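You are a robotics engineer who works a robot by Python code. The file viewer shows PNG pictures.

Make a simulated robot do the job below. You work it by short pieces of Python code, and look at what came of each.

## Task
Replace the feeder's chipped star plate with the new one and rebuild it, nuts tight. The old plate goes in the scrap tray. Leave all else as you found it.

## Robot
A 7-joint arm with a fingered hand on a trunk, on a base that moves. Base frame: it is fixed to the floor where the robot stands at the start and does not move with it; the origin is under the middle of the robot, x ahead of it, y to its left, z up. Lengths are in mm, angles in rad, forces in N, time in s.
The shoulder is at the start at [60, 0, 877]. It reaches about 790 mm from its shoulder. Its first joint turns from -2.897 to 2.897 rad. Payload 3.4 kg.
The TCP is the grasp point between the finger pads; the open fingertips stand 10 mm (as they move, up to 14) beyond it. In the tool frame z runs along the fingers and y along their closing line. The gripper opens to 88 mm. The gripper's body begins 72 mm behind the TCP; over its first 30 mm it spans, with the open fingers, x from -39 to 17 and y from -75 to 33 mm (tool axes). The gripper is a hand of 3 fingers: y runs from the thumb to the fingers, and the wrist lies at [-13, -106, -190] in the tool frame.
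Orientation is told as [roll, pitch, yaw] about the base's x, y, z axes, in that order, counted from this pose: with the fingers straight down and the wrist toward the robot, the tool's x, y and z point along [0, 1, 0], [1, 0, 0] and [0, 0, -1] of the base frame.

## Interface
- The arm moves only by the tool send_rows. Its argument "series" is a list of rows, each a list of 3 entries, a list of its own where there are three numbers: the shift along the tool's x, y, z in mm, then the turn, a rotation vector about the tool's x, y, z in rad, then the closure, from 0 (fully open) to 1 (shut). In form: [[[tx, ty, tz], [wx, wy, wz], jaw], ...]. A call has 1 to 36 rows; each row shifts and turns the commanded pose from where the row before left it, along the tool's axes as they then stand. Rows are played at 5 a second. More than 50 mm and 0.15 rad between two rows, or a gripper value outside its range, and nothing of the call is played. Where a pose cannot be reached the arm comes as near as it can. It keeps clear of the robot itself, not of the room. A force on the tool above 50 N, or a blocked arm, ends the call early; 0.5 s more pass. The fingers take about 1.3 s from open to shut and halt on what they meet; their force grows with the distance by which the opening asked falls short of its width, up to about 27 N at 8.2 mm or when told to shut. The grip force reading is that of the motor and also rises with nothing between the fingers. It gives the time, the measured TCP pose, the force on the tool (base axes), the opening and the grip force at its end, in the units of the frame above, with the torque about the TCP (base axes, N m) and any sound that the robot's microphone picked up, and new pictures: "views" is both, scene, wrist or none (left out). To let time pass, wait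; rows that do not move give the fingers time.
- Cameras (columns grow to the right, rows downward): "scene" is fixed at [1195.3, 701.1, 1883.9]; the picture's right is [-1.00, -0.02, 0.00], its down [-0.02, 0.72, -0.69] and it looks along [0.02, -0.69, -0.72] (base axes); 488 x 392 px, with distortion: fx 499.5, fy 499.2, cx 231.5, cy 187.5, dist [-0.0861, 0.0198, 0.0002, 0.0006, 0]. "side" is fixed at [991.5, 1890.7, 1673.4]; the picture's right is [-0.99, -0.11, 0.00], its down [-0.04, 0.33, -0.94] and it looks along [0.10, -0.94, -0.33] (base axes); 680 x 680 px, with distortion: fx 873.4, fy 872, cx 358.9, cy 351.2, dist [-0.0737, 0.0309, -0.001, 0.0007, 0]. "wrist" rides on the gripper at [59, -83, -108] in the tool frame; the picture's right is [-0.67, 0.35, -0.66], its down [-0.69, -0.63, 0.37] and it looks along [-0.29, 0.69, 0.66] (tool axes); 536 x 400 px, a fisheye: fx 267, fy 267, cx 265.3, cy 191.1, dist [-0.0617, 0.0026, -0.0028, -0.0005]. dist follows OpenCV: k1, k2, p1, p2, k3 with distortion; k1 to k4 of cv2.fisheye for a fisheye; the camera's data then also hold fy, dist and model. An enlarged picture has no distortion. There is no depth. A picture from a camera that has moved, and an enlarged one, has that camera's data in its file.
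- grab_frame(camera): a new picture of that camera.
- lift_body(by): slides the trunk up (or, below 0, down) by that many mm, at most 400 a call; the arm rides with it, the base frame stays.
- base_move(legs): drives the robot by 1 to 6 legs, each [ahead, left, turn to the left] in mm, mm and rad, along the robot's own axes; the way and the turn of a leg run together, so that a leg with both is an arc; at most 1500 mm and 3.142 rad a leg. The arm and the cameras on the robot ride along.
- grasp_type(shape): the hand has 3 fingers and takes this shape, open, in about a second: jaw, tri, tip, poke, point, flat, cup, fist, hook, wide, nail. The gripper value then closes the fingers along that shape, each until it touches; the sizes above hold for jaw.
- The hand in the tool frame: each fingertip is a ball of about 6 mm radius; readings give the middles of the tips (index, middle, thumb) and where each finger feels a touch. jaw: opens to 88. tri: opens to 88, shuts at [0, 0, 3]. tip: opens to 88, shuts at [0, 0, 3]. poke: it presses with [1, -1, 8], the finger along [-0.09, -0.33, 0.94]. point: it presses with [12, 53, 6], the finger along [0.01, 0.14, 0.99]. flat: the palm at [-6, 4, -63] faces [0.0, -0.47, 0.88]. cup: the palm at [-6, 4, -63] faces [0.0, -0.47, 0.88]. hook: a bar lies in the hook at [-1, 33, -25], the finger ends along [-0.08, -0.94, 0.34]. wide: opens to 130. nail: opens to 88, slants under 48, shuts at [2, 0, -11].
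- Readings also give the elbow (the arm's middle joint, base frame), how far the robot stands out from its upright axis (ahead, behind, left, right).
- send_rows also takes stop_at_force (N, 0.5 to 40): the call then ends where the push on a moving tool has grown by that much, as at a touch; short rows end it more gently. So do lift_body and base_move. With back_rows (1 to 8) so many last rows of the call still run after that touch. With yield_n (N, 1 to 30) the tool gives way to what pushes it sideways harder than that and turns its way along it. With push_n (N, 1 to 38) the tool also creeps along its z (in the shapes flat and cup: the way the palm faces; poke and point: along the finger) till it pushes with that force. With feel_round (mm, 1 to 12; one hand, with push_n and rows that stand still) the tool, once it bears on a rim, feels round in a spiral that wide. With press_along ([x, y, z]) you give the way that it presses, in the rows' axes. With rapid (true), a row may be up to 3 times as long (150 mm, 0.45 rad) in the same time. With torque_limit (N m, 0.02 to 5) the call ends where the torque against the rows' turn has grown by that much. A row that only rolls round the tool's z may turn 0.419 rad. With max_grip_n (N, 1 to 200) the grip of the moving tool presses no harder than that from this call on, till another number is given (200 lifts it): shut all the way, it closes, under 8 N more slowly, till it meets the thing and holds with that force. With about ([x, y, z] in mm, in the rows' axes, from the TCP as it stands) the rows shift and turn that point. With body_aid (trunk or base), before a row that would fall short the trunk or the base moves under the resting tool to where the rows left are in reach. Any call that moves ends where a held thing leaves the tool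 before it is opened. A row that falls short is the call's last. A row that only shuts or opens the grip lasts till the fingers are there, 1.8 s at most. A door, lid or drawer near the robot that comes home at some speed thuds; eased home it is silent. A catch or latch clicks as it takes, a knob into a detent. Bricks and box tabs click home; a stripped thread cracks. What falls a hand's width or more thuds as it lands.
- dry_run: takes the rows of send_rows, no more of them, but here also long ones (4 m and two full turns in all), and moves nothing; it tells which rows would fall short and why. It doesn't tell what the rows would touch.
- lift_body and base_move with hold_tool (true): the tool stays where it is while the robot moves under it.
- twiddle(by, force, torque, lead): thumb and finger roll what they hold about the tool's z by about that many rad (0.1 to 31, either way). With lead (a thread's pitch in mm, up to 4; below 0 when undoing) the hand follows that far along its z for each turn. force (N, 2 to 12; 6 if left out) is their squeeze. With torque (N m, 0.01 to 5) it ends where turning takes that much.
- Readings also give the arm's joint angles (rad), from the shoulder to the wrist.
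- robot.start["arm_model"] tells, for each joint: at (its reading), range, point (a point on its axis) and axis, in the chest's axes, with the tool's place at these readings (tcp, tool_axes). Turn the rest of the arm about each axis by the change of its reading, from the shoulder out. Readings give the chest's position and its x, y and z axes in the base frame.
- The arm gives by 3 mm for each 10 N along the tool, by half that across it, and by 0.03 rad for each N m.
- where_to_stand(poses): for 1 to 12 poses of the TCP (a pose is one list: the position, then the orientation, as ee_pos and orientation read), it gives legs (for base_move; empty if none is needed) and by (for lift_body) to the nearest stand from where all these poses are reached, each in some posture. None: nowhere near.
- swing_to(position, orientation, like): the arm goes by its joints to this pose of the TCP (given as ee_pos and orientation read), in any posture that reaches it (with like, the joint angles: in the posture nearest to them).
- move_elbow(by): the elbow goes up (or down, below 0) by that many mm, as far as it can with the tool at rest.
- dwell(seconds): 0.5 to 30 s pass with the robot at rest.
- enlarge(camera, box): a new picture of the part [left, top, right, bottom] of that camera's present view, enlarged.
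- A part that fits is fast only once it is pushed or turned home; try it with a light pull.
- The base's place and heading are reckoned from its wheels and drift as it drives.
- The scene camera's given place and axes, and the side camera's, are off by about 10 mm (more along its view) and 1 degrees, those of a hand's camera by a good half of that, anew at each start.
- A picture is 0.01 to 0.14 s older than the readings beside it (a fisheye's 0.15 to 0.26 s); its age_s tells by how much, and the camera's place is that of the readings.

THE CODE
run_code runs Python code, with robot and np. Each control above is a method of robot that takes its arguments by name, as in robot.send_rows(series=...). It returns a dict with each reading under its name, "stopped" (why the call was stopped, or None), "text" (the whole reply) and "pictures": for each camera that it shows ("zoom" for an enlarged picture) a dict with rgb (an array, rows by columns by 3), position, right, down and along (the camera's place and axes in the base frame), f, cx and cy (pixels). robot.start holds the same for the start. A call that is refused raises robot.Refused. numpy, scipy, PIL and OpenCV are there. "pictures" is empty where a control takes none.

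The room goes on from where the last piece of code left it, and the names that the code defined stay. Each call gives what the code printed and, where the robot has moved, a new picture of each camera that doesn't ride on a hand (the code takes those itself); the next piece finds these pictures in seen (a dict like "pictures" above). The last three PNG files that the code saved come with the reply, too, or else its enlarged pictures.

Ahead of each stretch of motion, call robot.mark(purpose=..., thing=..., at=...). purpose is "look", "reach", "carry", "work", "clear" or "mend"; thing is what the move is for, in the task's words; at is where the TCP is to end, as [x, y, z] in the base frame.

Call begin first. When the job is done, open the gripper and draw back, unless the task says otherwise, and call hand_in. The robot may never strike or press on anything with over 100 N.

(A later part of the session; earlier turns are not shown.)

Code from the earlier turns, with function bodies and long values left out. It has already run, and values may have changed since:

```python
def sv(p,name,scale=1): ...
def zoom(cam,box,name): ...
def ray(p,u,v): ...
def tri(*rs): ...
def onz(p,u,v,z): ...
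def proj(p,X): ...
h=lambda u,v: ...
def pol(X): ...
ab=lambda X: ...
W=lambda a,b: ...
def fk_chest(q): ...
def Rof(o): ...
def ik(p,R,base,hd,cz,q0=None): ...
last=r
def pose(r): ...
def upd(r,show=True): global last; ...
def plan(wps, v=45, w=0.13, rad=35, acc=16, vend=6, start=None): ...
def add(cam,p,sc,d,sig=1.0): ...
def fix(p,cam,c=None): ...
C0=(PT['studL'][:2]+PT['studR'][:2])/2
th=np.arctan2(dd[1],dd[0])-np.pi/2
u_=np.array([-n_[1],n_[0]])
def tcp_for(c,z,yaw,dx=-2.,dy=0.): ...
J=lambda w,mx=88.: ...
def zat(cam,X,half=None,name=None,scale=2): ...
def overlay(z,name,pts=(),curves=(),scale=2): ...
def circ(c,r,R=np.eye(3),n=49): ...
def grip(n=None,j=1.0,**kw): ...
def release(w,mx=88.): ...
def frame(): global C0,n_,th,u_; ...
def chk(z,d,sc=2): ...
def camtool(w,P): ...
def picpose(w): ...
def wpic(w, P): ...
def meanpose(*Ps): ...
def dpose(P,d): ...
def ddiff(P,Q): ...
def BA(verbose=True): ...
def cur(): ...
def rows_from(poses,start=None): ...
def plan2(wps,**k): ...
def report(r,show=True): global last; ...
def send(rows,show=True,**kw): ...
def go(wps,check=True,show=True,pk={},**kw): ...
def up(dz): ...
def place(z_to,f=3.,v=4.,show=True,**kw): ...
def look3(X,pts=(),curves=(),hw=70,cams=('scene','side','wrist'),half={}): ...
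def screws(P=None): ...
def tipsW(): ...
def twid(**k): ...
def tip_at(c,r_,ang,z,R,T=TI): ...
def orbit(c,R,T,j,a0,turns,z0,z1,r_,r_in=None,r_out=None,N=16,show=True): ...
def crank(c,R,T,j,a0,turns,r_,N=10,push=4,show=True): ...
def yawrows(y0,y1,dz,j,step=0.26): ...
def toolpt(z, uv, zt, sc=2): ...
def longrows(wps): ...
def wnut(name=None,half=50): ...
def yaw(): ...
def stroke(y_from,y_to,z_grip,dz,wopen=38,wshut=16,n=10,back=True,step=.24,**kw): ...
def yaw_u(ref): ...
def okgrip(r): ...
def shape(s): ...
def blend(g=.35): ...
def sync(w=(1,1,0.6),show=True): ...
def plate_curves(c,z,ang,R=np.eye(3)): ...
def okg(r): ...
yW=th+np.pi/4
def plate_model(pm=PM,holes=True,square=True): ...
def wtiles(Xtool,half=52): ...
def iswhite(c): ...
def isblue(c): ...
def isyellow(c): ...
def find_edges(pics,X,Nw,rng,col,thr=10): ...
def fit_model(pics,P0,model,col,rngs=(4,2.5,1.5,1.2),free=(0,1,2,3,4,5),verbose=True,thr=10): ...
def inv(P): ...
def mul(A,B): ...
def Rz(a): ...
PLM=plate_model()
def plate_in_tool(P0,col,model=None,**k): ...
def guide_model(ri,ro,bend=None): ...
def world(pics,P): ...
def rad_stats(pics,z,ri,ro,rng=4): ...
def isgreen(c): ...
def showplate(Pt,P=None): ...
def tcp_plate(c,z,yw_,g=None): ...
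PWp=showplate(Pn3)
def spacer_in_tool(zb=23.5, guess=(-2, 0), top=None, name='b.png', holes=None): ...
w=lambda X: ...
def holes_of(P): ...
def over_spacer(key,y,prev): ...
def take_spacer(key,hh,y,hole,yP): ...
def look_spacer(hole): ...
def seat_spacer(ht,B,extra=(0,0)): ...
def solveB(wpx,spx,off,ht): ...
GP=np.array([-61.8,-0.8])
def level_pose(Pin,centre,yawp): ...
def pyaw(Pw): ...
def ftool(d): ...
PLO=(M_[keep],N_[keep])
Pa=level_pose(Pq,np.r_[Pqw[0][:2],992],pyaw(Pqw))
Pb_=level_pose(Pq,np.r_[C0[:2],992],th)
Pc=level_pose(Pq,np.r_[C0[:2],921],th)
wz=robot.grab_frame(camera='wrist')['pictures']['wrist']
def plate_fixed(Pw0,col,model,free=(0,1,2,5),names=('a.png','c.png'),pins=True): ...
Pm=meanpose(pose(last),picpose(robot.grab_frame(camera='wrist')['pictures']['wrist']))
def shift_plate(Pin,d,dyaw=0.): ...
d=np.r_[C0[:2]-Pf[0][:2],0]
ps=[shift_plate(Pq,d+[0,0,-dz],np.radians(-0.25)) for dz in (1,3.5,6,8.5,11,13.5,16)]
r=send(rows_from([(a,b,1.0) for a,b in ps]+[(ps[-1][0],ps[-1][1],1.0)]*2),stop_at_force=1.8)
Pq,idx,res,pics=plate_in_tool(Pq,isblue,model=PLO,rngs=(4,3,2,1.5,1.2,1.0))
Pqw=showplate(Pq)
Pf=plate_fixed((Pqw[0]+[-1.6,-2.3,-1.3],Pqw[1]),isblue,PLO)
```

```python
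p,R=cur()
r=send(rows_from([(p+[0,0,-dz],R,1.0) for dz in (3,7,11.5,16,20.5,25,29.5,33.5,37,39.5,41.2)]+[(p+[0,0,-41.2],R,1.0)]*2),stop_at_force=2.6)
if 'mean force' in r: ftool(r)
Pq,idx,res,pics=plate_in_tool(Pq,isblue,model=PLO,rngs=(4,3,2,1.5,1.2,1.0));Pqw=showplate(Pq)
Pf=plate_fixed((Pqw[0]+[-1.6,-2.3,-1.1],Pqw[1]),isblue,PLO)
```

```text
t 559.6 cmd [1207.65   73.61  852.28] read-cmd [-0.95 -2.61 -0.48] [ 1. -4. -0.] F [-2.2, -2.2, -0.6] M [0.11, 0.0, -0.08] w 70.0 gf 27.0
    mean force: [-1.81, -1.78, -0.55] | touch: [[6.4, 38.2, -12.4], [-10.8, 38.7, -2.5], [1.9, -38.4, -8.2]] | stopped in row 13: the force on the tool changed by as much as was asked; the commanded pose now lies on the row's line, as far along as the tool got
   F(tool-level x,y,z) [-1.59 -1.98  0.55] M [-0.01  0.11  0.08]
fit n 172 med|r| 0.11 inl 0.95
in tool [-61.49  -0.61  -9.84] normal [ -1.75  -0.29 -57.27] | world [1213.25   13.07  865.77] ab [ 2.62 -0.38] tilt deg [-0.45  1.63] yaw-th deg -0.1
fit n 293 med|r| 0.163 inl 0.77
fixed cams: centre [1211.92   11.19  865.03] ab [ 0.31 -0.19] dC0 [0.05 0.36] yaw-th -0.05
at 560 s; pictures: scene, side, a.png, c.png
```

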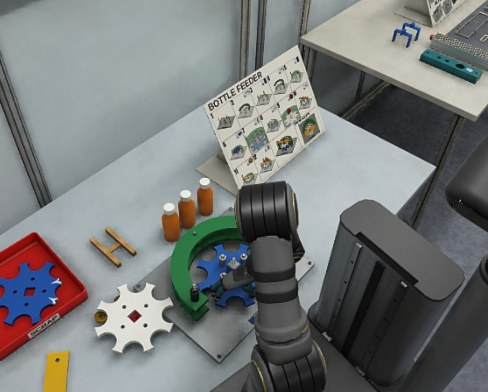

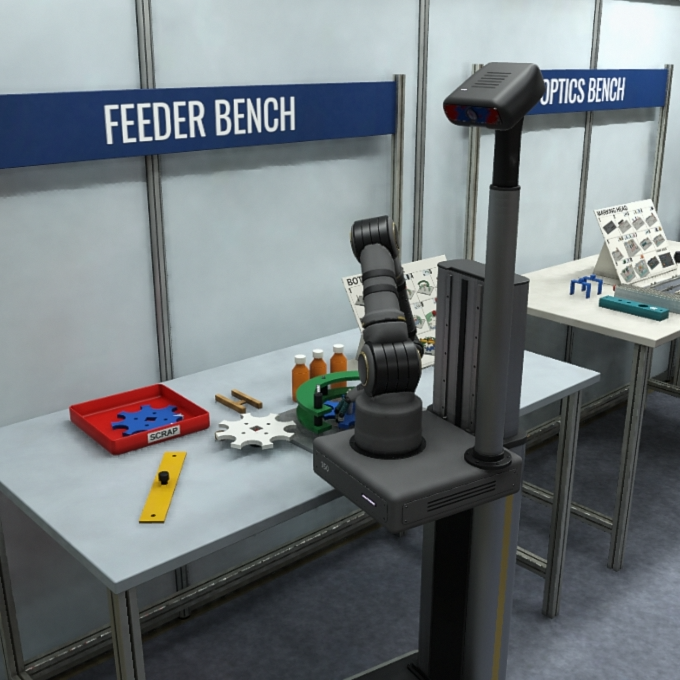

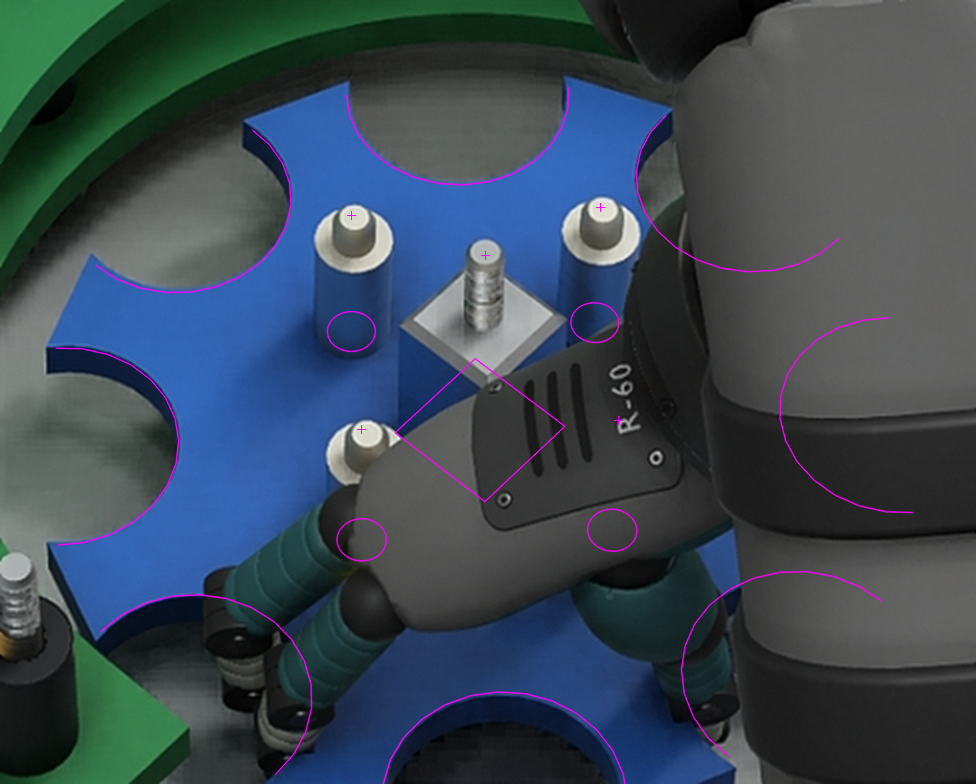

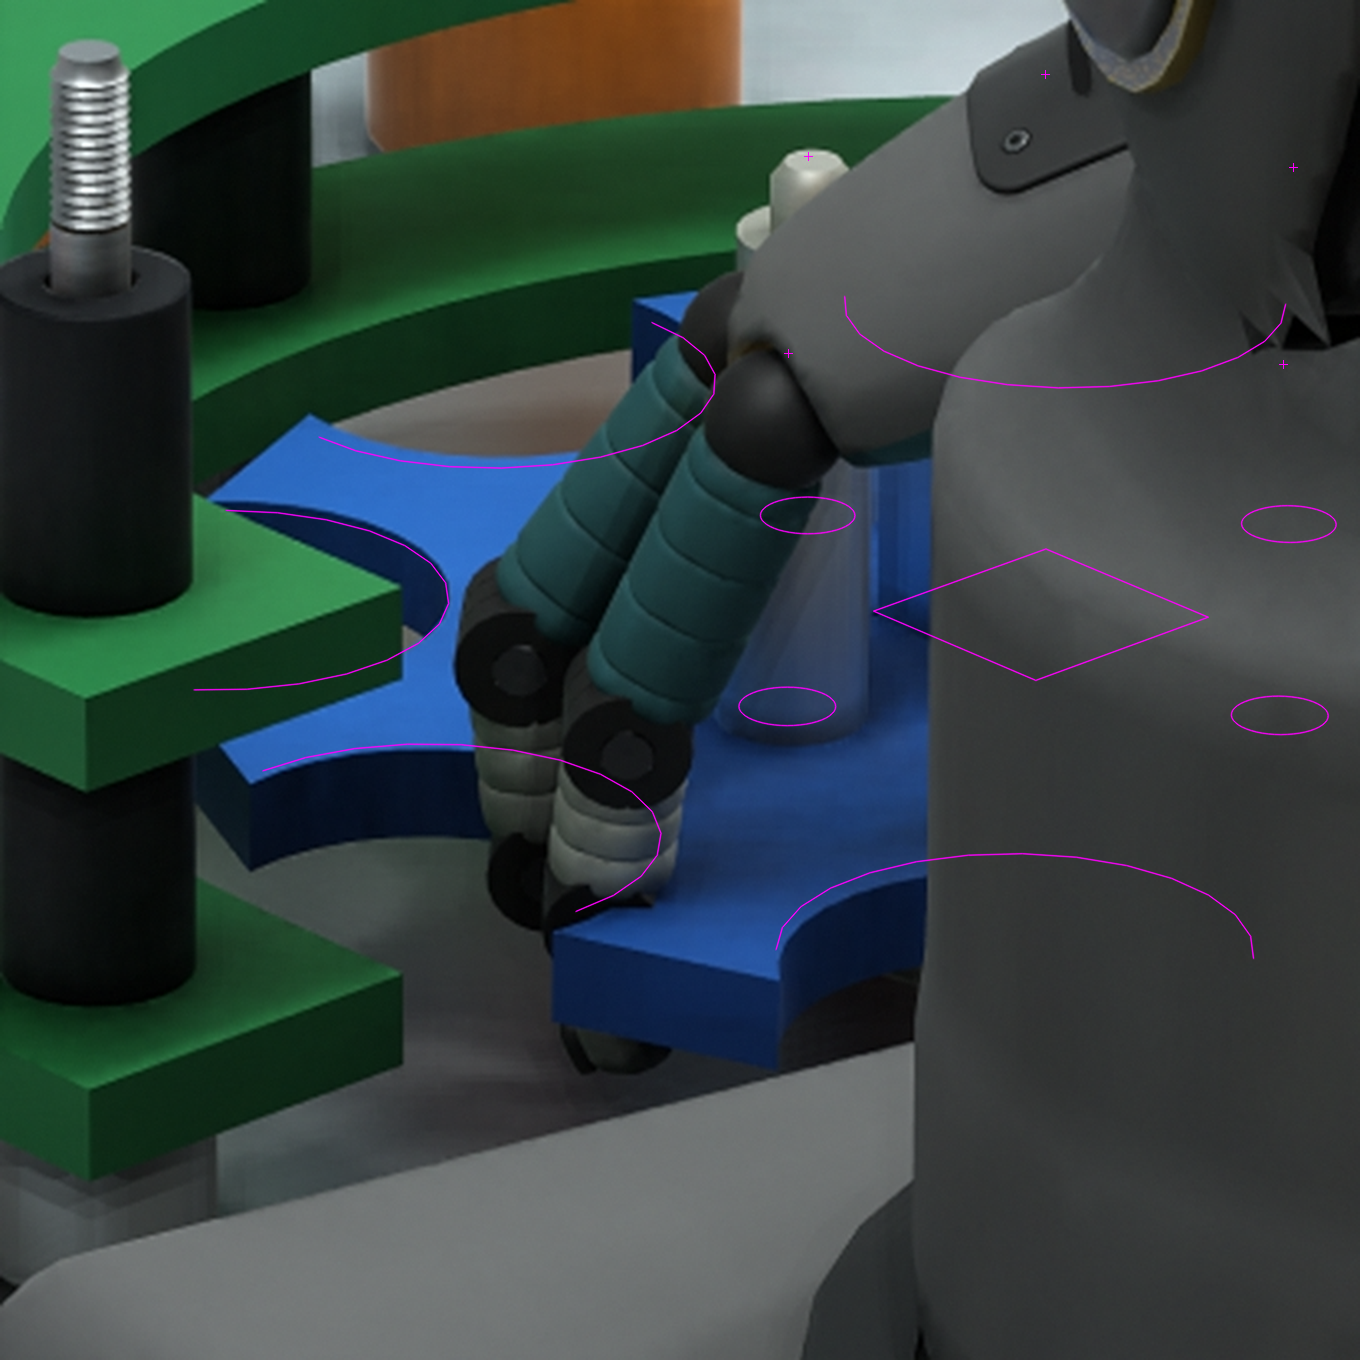

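```python
robot.mark(purpose='clear',thing='new star plate',at=[float(x) for x in up(120)])
r=send([[[-0.3,-0.4,-1.0],[0,0,0],0.24],[[0,0,-0.6],[0,0,0],0.18],[[0,0,0],[0,0,0],0.1],[[0,0,0],[0,0,0],0.0],[[0,0,0],[0,0,0],0.0]])
Pq2,idx,res,pics=plate_in_tool(Pq,isblue,model=PLO,rngs=(4,3,2,1.5,1.2,1.0));Pqw=showplate(Pq2)
zs=[zat('scene',PWp[0],half=46),zat('side',PWp[0],half=46)]
PWf,idx,res=fit_model([fix(z,z['cam']) for z in zs],(PWp[0]+[0.4,-2.4,-3],Rz(pyaw(PWp))),PLM,iswhite,rngs=(4,3,2,1.5,1.2),free=(0,1,2,5))
print(PWf[0],np.degrees(pyaw(PWf)-th))
overlay(zs[0],'a.png',[],plate_curves(PWf[0][:2],PWf[0][2],pyaw(PWf)))
```

```text
t 561.8 cmd [1207.28   73.37  853.89] read-cmd [-1.38 -2.47 -0.99] [ 3. -4. -0.] F [-0.7, 0.1, 0.3] M [0.02, 0.02, -0.03] w 85.3 gf 0.0
    mean force: [-0.03, 0.09, 0.38]
fit n 173 med|r| 0.128 inl 0.95
in tool [-61.23  -0.6   -7.62] normal [ -3.24   0.28 -57.21] | world [1212.87   12.96  865.15] ab [ 2.28 -0.6 ] tilt deg [0.27 0.21] yaw-th deg 0.2
fit n 596 med|r| 0.14 inl 0.89
[1434.51  133.35  856.31] 1.42420473954229
at 562 s; pictures: scene, side, a.png
```

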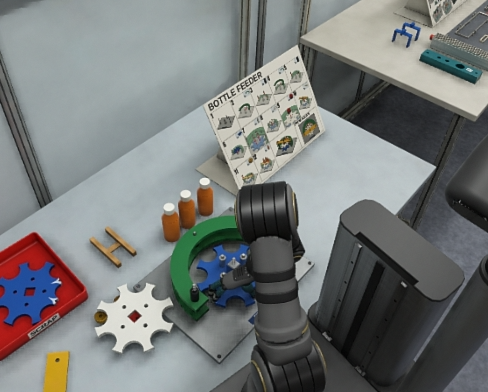

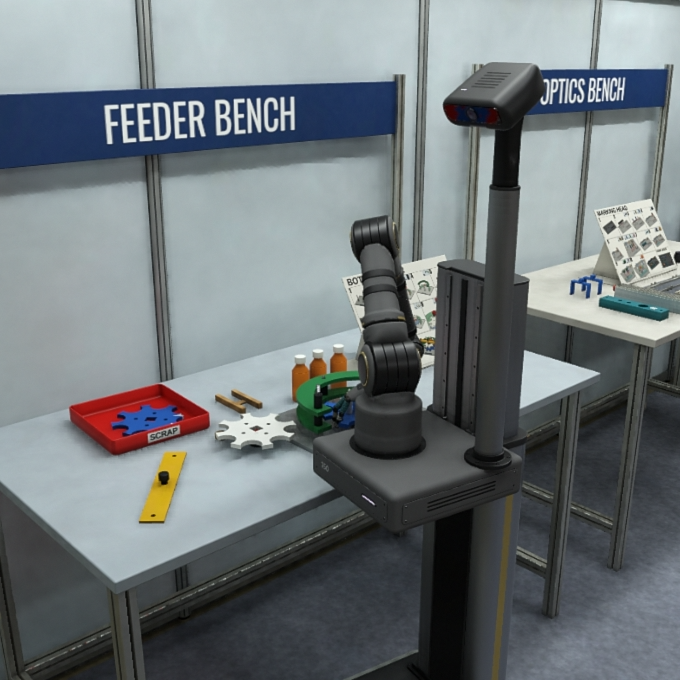

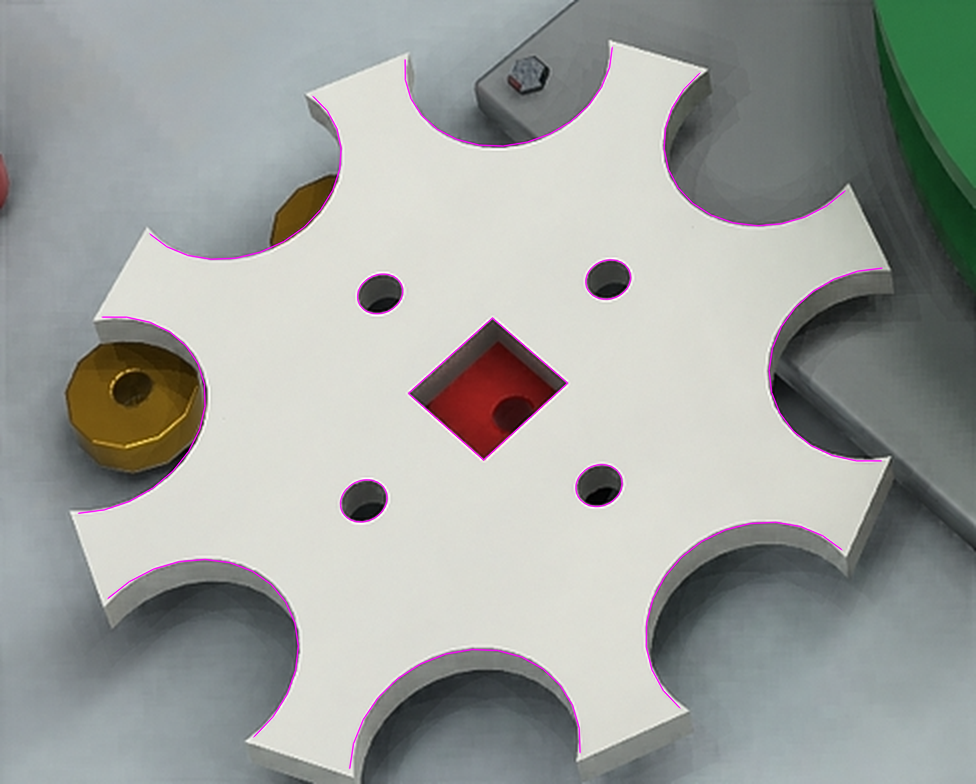

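```python
sync();p,R=cur()
yW2=pyaw(PWf)+np.radians(44.3);TW=tcp_plate(PWf[0],PWf[0][2]-12.0,yW2,np.array([-61.8,-0.6]))
robot.mark(purpose='reach',thing='white star plate',at=[float(x) for x in TW])
r=go([(np.r_[p[:2],885],R,0.0),(np.r_[p[:2]+[0,4],995],R,0.0),(np.r_[TW[:2],995],yW2,0.0),(np.r_[TW[:2],871],yW2,0.0)],pk=dict(v=40,rad=24))
Pw_,idx,res,pics=plate_in_tool(mul(inv(cur()),PWf),iswhite,rngs=(4,3,2,1.5,1.2,1.0));Pww=showplate(Pw_)
# the feeder, now free to the scene camera
zs=[zat('scene',np.r_[C0[:2],875],half=41)]
PBf,idx,res=fit_model([fix(z,z['cam']) for z in zs],(np.r_[C0[:2],863.8],Rz(th)),PLO,isblue,rngs=(3,2,1.5,1.2),free=(0,1,5))
print(PBf[0],np.degrees(pyaw(PBf)-th));zF=zs[0]
overlay(zF,'a.png',[q+[0,0,40] for q in holes_of(PBf)],plate_curves(PBf[0][:2],PBf[0][2],pyaw(PBf)))
z2=zat('side',np.r_[C0[:2],880],half=45,name='c.png',scale=1)
```

```text
sync [-1.38 -2.47 -0.99  3.07 -3.9  -0.07] [ 1.3  -1.43 -1.52  3.07 -3.91 -0.83]
t 565.5 cmd [1428.8   194.89  871.  ] read-cmd [-0.6  -0.49 -0.9 ] [-3. -3. -2.] F [-0.1, 0.1, 0.8] M [-0.02, -0.02, -0.01] w 79.4 gf 0.0
fit n 284 med|r| 0.107 inl 0.93
in tool [-60.96   0.83  15.  ] normal [ -0.12   0.03 -57.3 ] | world [1435.84  134.34  856.  ] ab [238.38  92.73] tilt deg [ 0.04 -0.11] yaw-th deg 1.72
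fit n 48 med|r| 0.139 inl 0.88
[1212.01   10.76  863.8 ] 0.15648449738703588
at 568 s; pictures: scene, side, a.png, c.png
```

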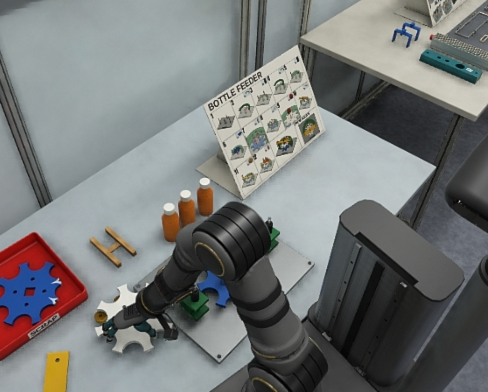

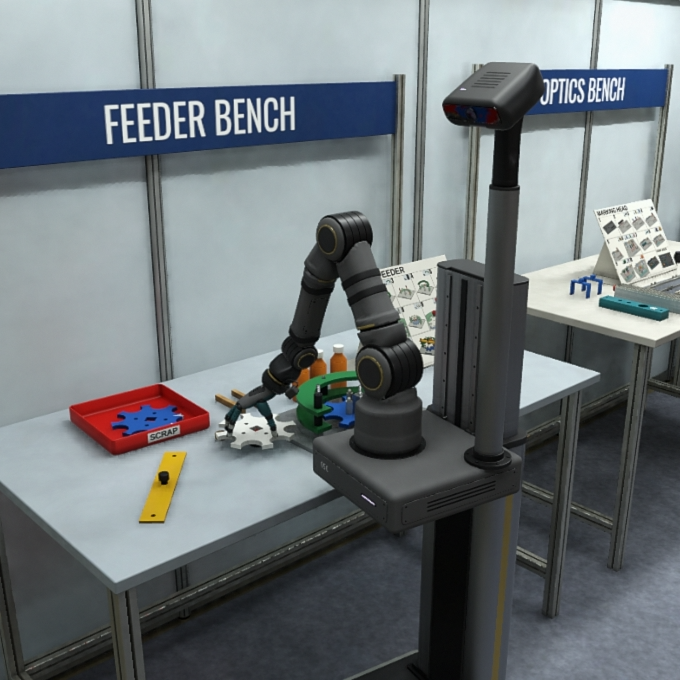

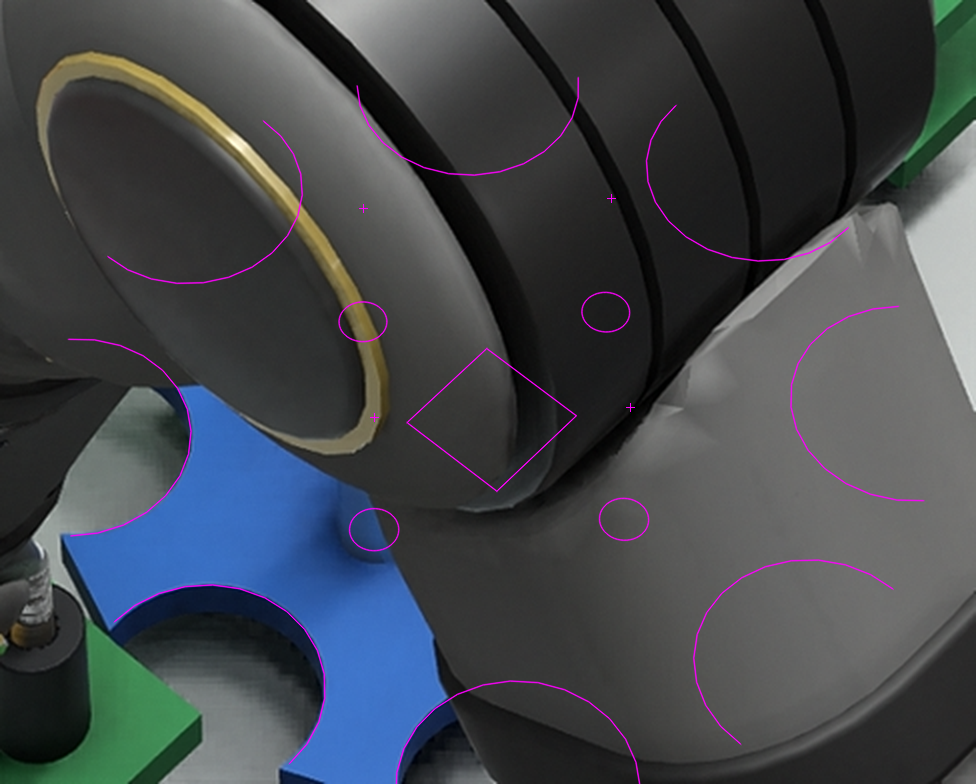

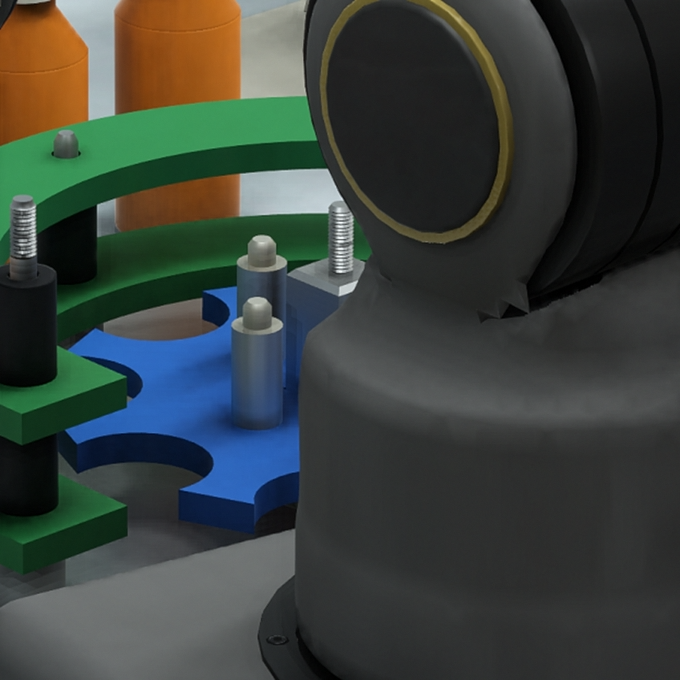

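```python
yW2=pyaw(Pww)+np.radians(44.3);T=tcp_plate(Pww[0],Pww[0][2]-11.4,yW2,np.array([-61.9,0.0]));R=Rof([0,0,yW2]);p=cur()[0]
r=send(rows_from([(np.r_[T[:2],z_],R,0.0) for z_ in np.linspace(p[2],T[2],7)[1:]]),stop_at_force=2.5)
Pw_,idx,res,pics=plate_in_tool(mul(inv(cur()),Pww),iswhite,rngs=(3,2,1.5,1.2,1.0));Pww=showplate(Pw_)
z2=zat('side',Pww[0]+[-30,30,40],half=70,name='c.png',scale=1)
```

```text
t 571.7 cmd [1429.21  195.88  844.6 ] read-cmd [ 0.09 -0.28  0.2 ] [-5. -2.  2.] F [0.3, -0.4, -0.2] M [-0.01, -0.01, -0.04] w 79.4 gf 0.1
fit n 392 med|r| 0.14 inl 0.92
in tool [-61.85  -1.04 -10.61] normal [ -0.1    0.21 -57.3 ] | world [1434.8   134.27  855.22] ab [237.66  91.97] tilt deg [ 0.22 -0.08] yaw-th deg 1.53
at 574 s; pictures: scene, side, c.png
```

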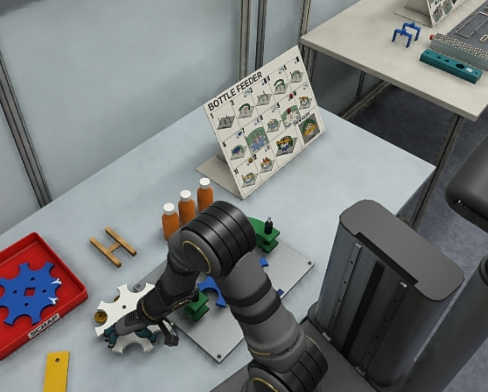

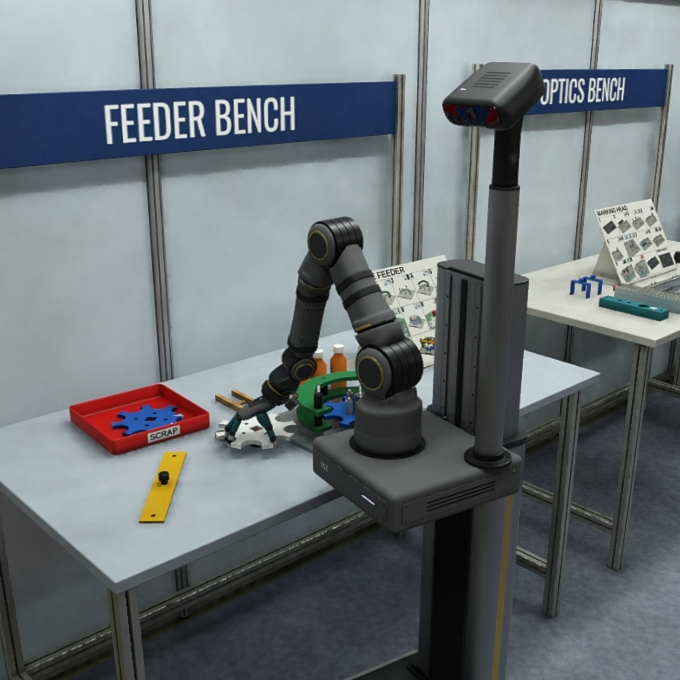

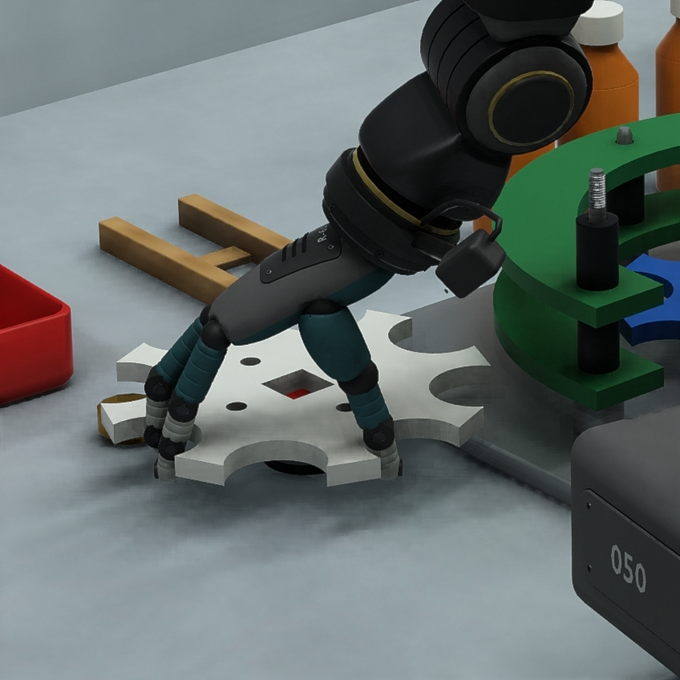

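```python
r=send([[[0,-0.4,1.5],[0,0,0],0.0]],False)
r=grip(200)
robot.mark(purpose='carry',thing='white star plate',at=[float(x) for x in tcp_plate(C0,893.3,yW,GP)])
r=send([[[0,0,0],[0,0,0],1.0]]*2+[[[0,0,-dz],[0,0,0],1.0] for dz in (1.5,3,4.5,5)]+[[[0,0,0],[0,0,0],1.0]]*2);ftool(r)
Pw_,idx,res,pics=plate_in_tool(Pw_,iswhite,rngs=(5,4,3,2,1.5,1.2,1.0));Pww=showplate(Pw_)
z2=zat('side',Pww[0],half=45,name='c.png',scale=1)
```

```text
t 577.7 cmd [1428.81  195.84  843.1 ] read-cmd [ 0.89 -0.54  0.2 ] [-5. -2.  2.] F [0.2, 0.1, -0.7] M [0.03, 0.0, 0.03] w 75.2 gf 18.8
    mean force: [-0.51, 0.14, 0.31] | touch: [[8.8, 39.6, -12.0], [-11.0, 39.2, -2.2], [1.9, -39.7, -11.2]]
   tips [[4.6, 46.2, 3.3], [-9.2, 40.4, 3.4], [0.7, -46.6, 1.3]]
t 579.4 cmd [1428.81  195.84  857.1 ] read-cmd [-0.31 -2.44  0.6 ] [-1. -2.  1.] F [0.4, 0.2, -1.6] M [0.11, -0.02, 0.0] w 68.2 gf 27.0
    mean force: [-0.07, 0.35, -1.42] | touch: [[6.5, 38.7, -12.7], [-9.3, 39.7, -2.3], [1.6, -37.8, -7.7]]
   F(tool-level x,y,z) [ 0.36 -0.03  1.42] M [-0.03  0.11  0.  ]
fit n 393 med|r| 0.105 inl 0.98
in tool [-62.27   0.65 -11.37] normal [ -0.66  -0.55 -57.29] | world [1436.13  134.    868.48] ab [238.3   93.17] tilt deg [-0.48 -0.72] yaw-th deg 1.27
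at 579 s; pictures: scene, side, c.png
```

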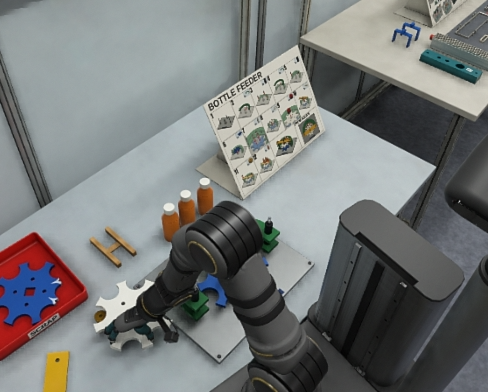

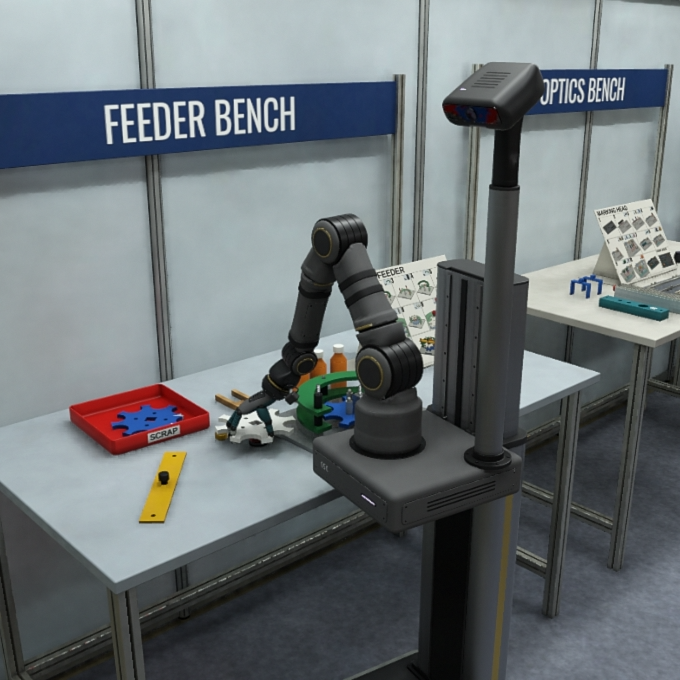

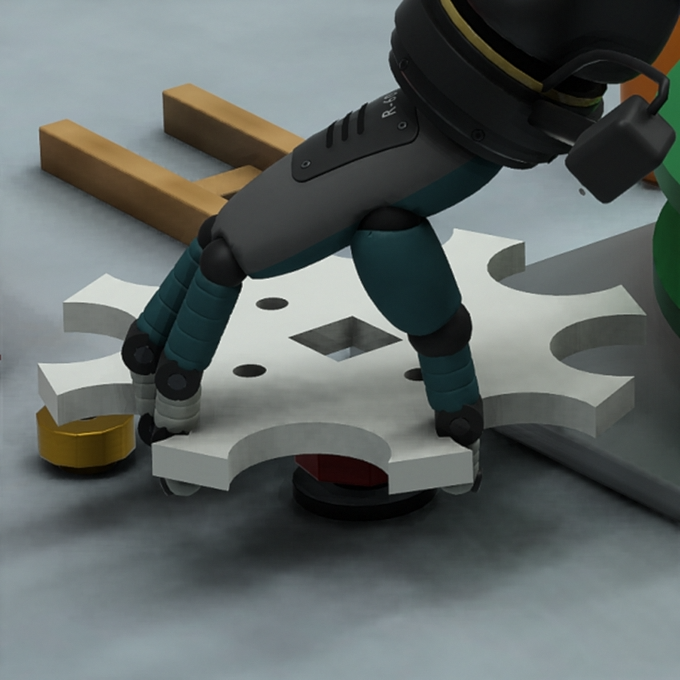

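```python
sync();Pww=mul(cur(),Pw_);aB=pyaw(PBf)
Pa=level_pose(Pw_,np.r_[Pww[0][:2]+1.5*u_[:2],1000],pyaw(Pww));Pb_=level_pose(Pw_,np.r_[C0[:2],1000],aB);Pc=level_pose(Pw_,np.r_[C0[:2],920],aB)
r=go([(Pa[0],Pa[1],1.0),(Pb_[0],Pb_[1],1.0),(Pc[0],Pc[1],1.0)],pk=dict(v=27,rad=22,acc=10,vend=4))
print(last['joint angles'])
Pw_,idx,res,pics=plate_in_tool(Pw_,iswhite,rngs=(4,3,2,1.5,1.2,1.0));Pww=showplate(Pw_)
Pm=meanpose(pose(last),picpose(robot.grab_frame(camera='wrist')['pictures']['wrist']));Pr=mul(Pm,Pw_);print('by readings',Pr[0])
Pf=plate_fixed(Pr,iswhite,PLM,pins=False)
z=zat('wrist',Pww[0],half=60);z['raw']=picpose(z);z=wpic(z,cur());overlay(z,'b.png',[],plate_curves(Pww[0][:2],Pww[0][2],pyaw(Pww)))
```

```text
sync [-0.31 -2.44  0.6  -0.78 -2.1   0.67] [-0.37 -1.76 -0.03  0.42 -1.03 -2.47]
t 583.8 cmd [1205.64   72.65  907.92] read-cmd [ 0.46  0.85 -0.62] [-2. -2.  2.] F [-0.1, -0.9, -1.3] M [0.11, -0.02, 0.0] w 68.7 gf 26.8
    touch: [[6.6, 38.0, -12.9], [-9.4, 40.2, -2.8], [-0.8, -37.7, -7.5]]
[1.787, 0.328, -0.541, 2.297, -2.11, -0.986, 0.641]
fit n 363 med|r| 0.087 inl 0.95
in tool [-61.89   1.1  -14.05] normal [  1.77  -0.78 -57.27] | world [1212.3    11.27  922.67] ab [0.63 0.05] tilt deg [-0.44  2.4 ] yaw-th deg 0.35
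by readings [1212.54   12.34  922.23]
fit n 369 med|r| 0.142 inl 0.86
fixed cams: centre [1211.18   11.72  921.8 ] ab [ 0.25 -1.1 ] dC0 [-0.68  0.9 ] yaw-th 0.53
at 584 s; pictures: scene, side, a.png, c.png, b.png
```

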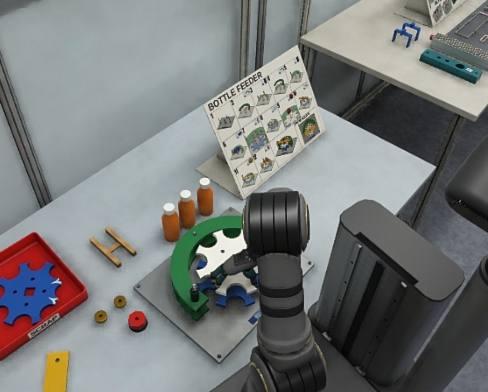

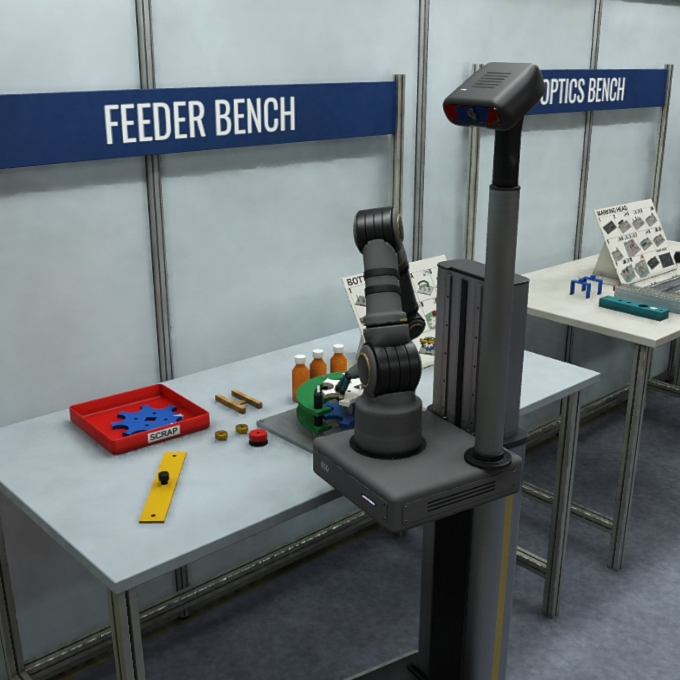

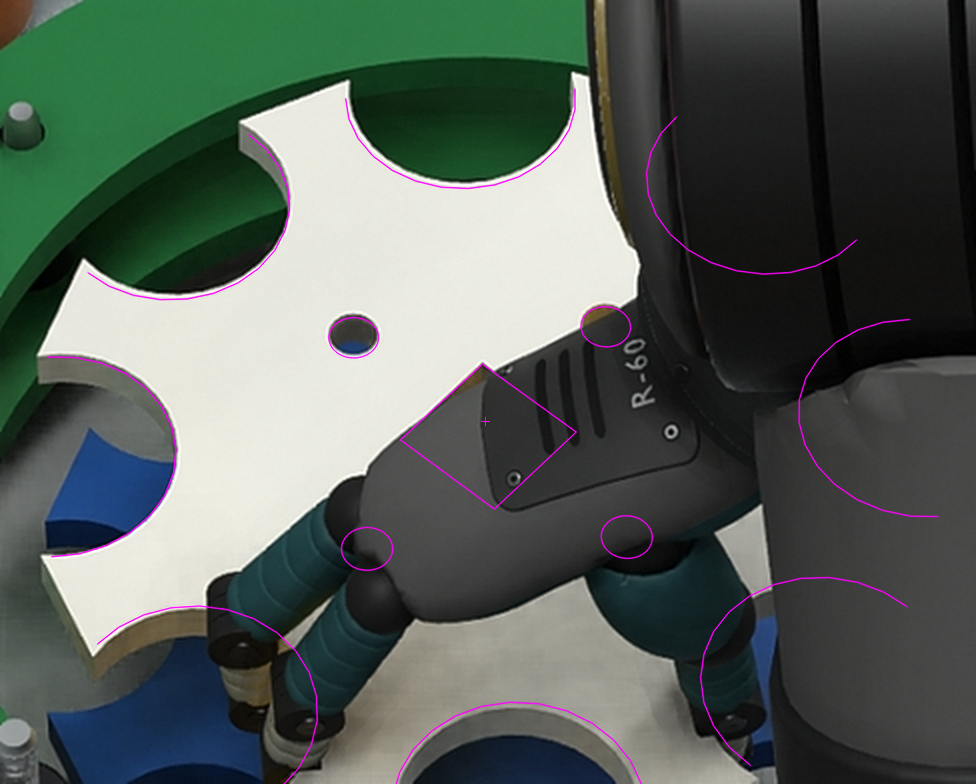

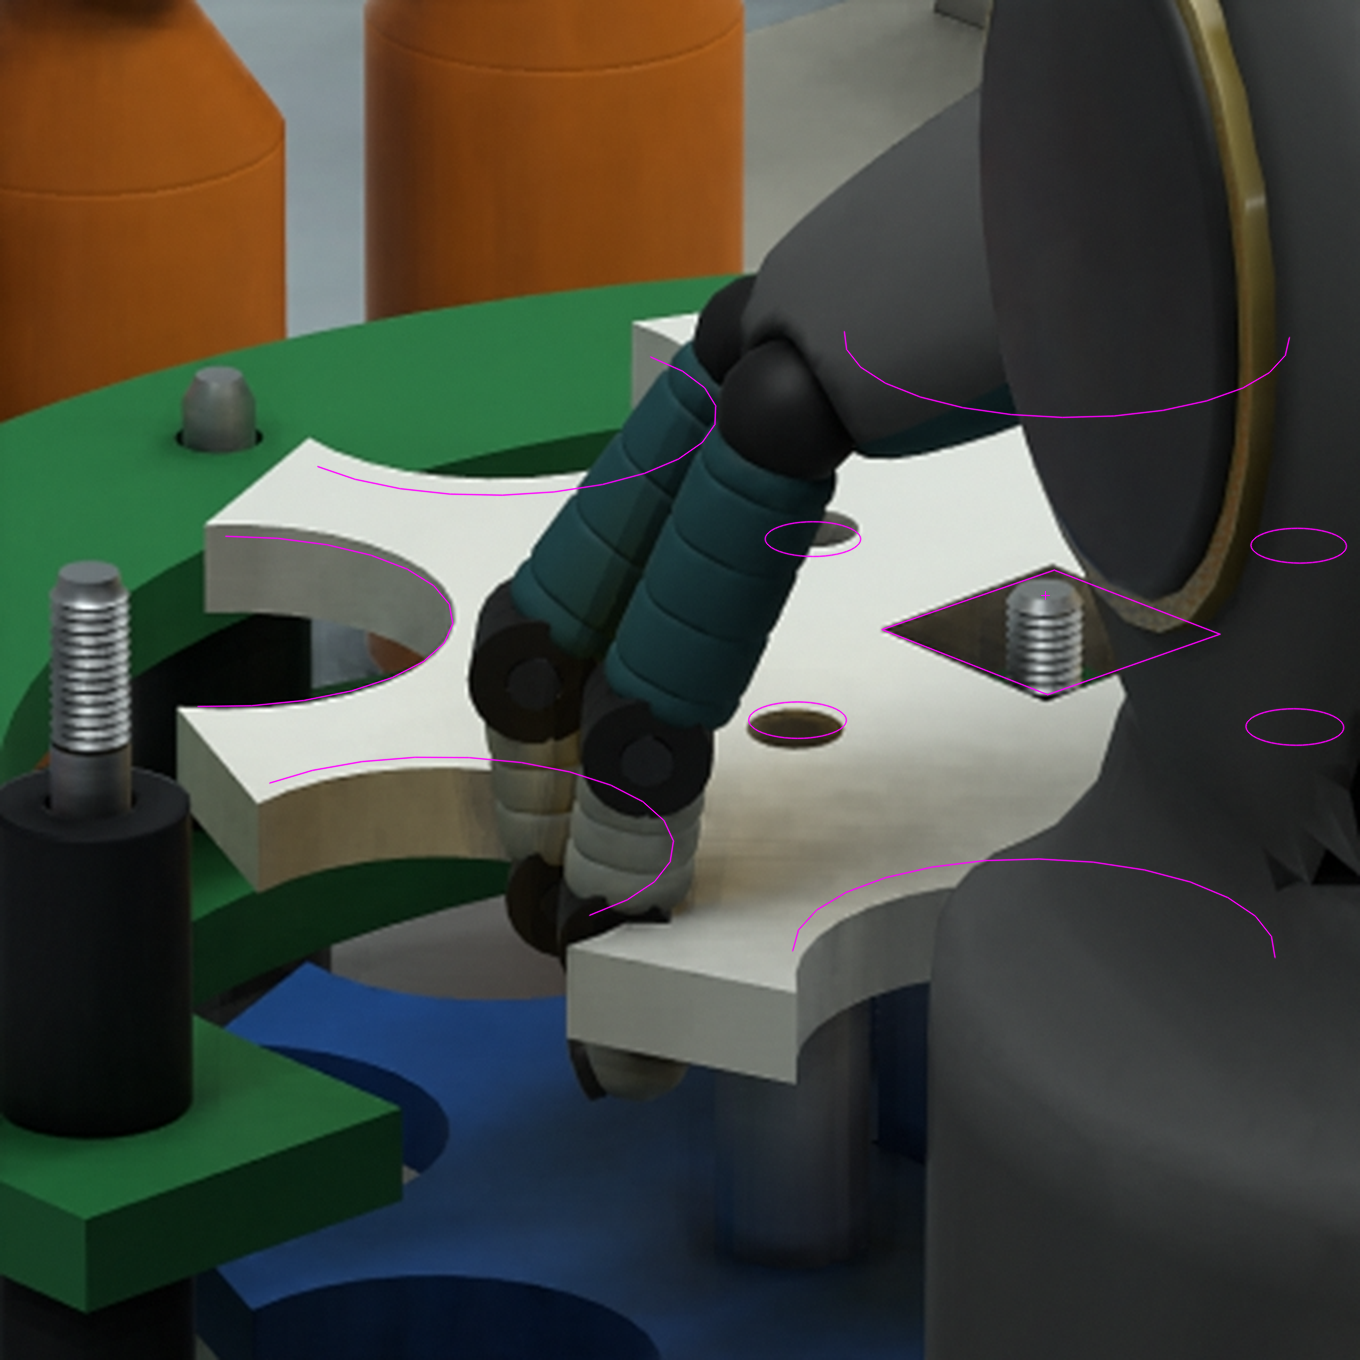

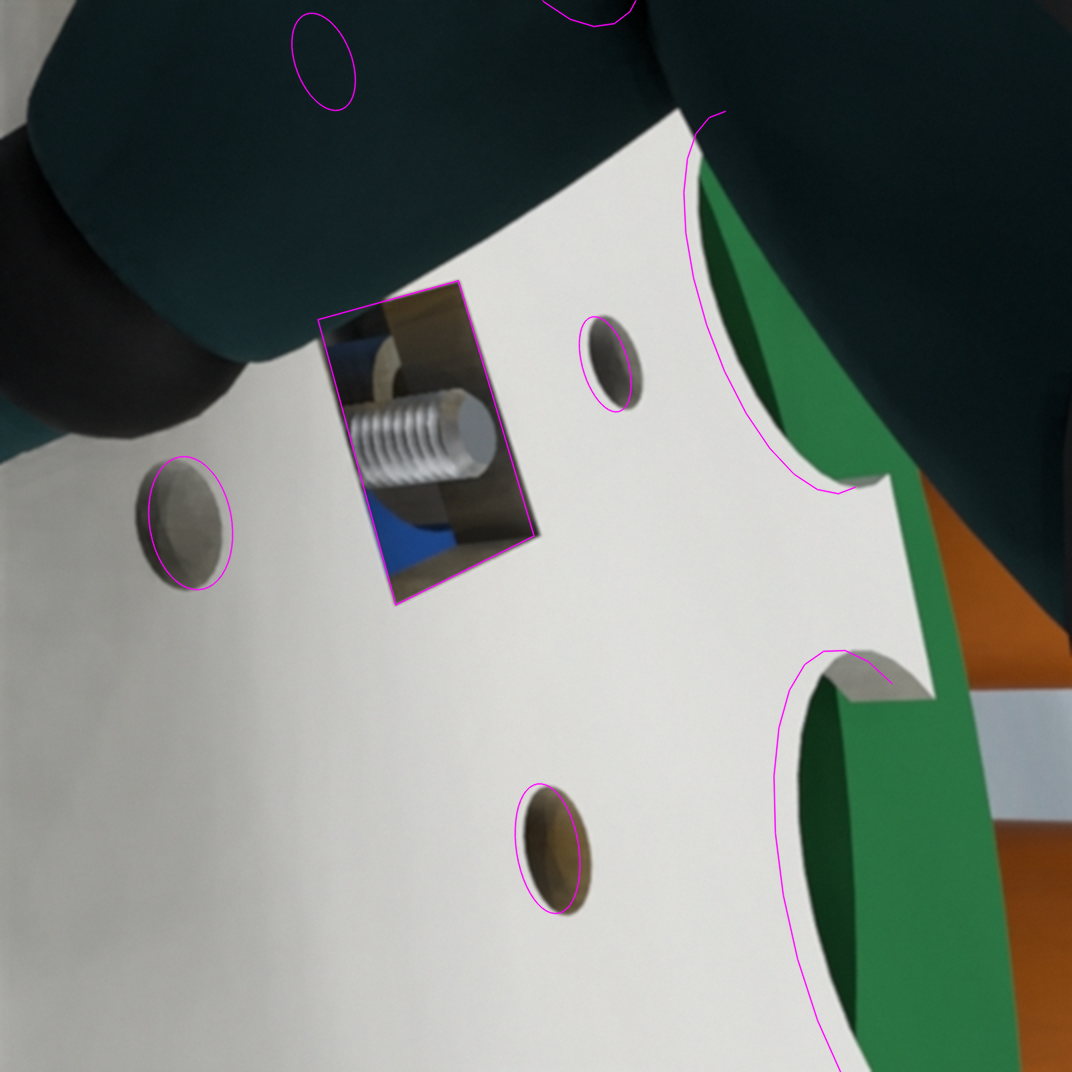

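```python
def aim_plate(Pin,Pf,target,ayaw,zs,**kw):
    # Pf: measured true pose; move so that it becomes level at target, through heights zs
    Pw=mul(cur(),Pin);out=[]
    for z_ in zs:
        c=Pw[0]+np.r_[target[:2],z_]-Pf[0];out.append(level_pose(Pin,c,pyaw(Pw)+ayaw-pyaw(Pf)))
    return send(rows_from([(a,b,1.0) for a,b in out]),**kw)
CB=(PBf[0][:2]+C0[:2])/2
r=aim_plate(Pw_,Pf,CB,aB,(920,917.5,915.8),stop_at_force=1.5)
Pw_,idx,res,pics=plate_in_tool(Pw_,iswhite,rngs=(3,2,1.5,1.2,1.0));Pww=showplate(Pw_)
Pf=plate_fixed((np.r_[CB,915.8],Pww[1]),iswhite,PLM,pins=False)
```

```text
t 585.0 cmd [1206.67   72.32  904.55] read-cmd [ 0.03 -1.22 -1.15] [0. 0. 2.] F [0.6, 0.3, -0.9] M [0.05, -0.02, 0.0] w 68.7 gf 26.2
    touch: [[7.4, 38.7, -13.8], [-9.7, 39.7, -3.2], [-0.4, -37.5, -6.7]]
fit n 371 med|r| 0.099 inl 0.93
in tool [-61.81   1.11 -14.15] normal [  1.89  -0.69 -57.26] | world [1213.06   10.42  916.78] ab [0.46 1.18] tilt deg [0.08 0.13] yaw-th deg 0.01
fit n 338 med|r| 0.148 inl 0.86
fixed cams: centre [1212.     10.17  916.15] ab [-0.42  0.53] dC0 [ 0.13 -0.66] yaw-th -0.05
at 585 s; pictures: scene, side, a.png, c.png
```

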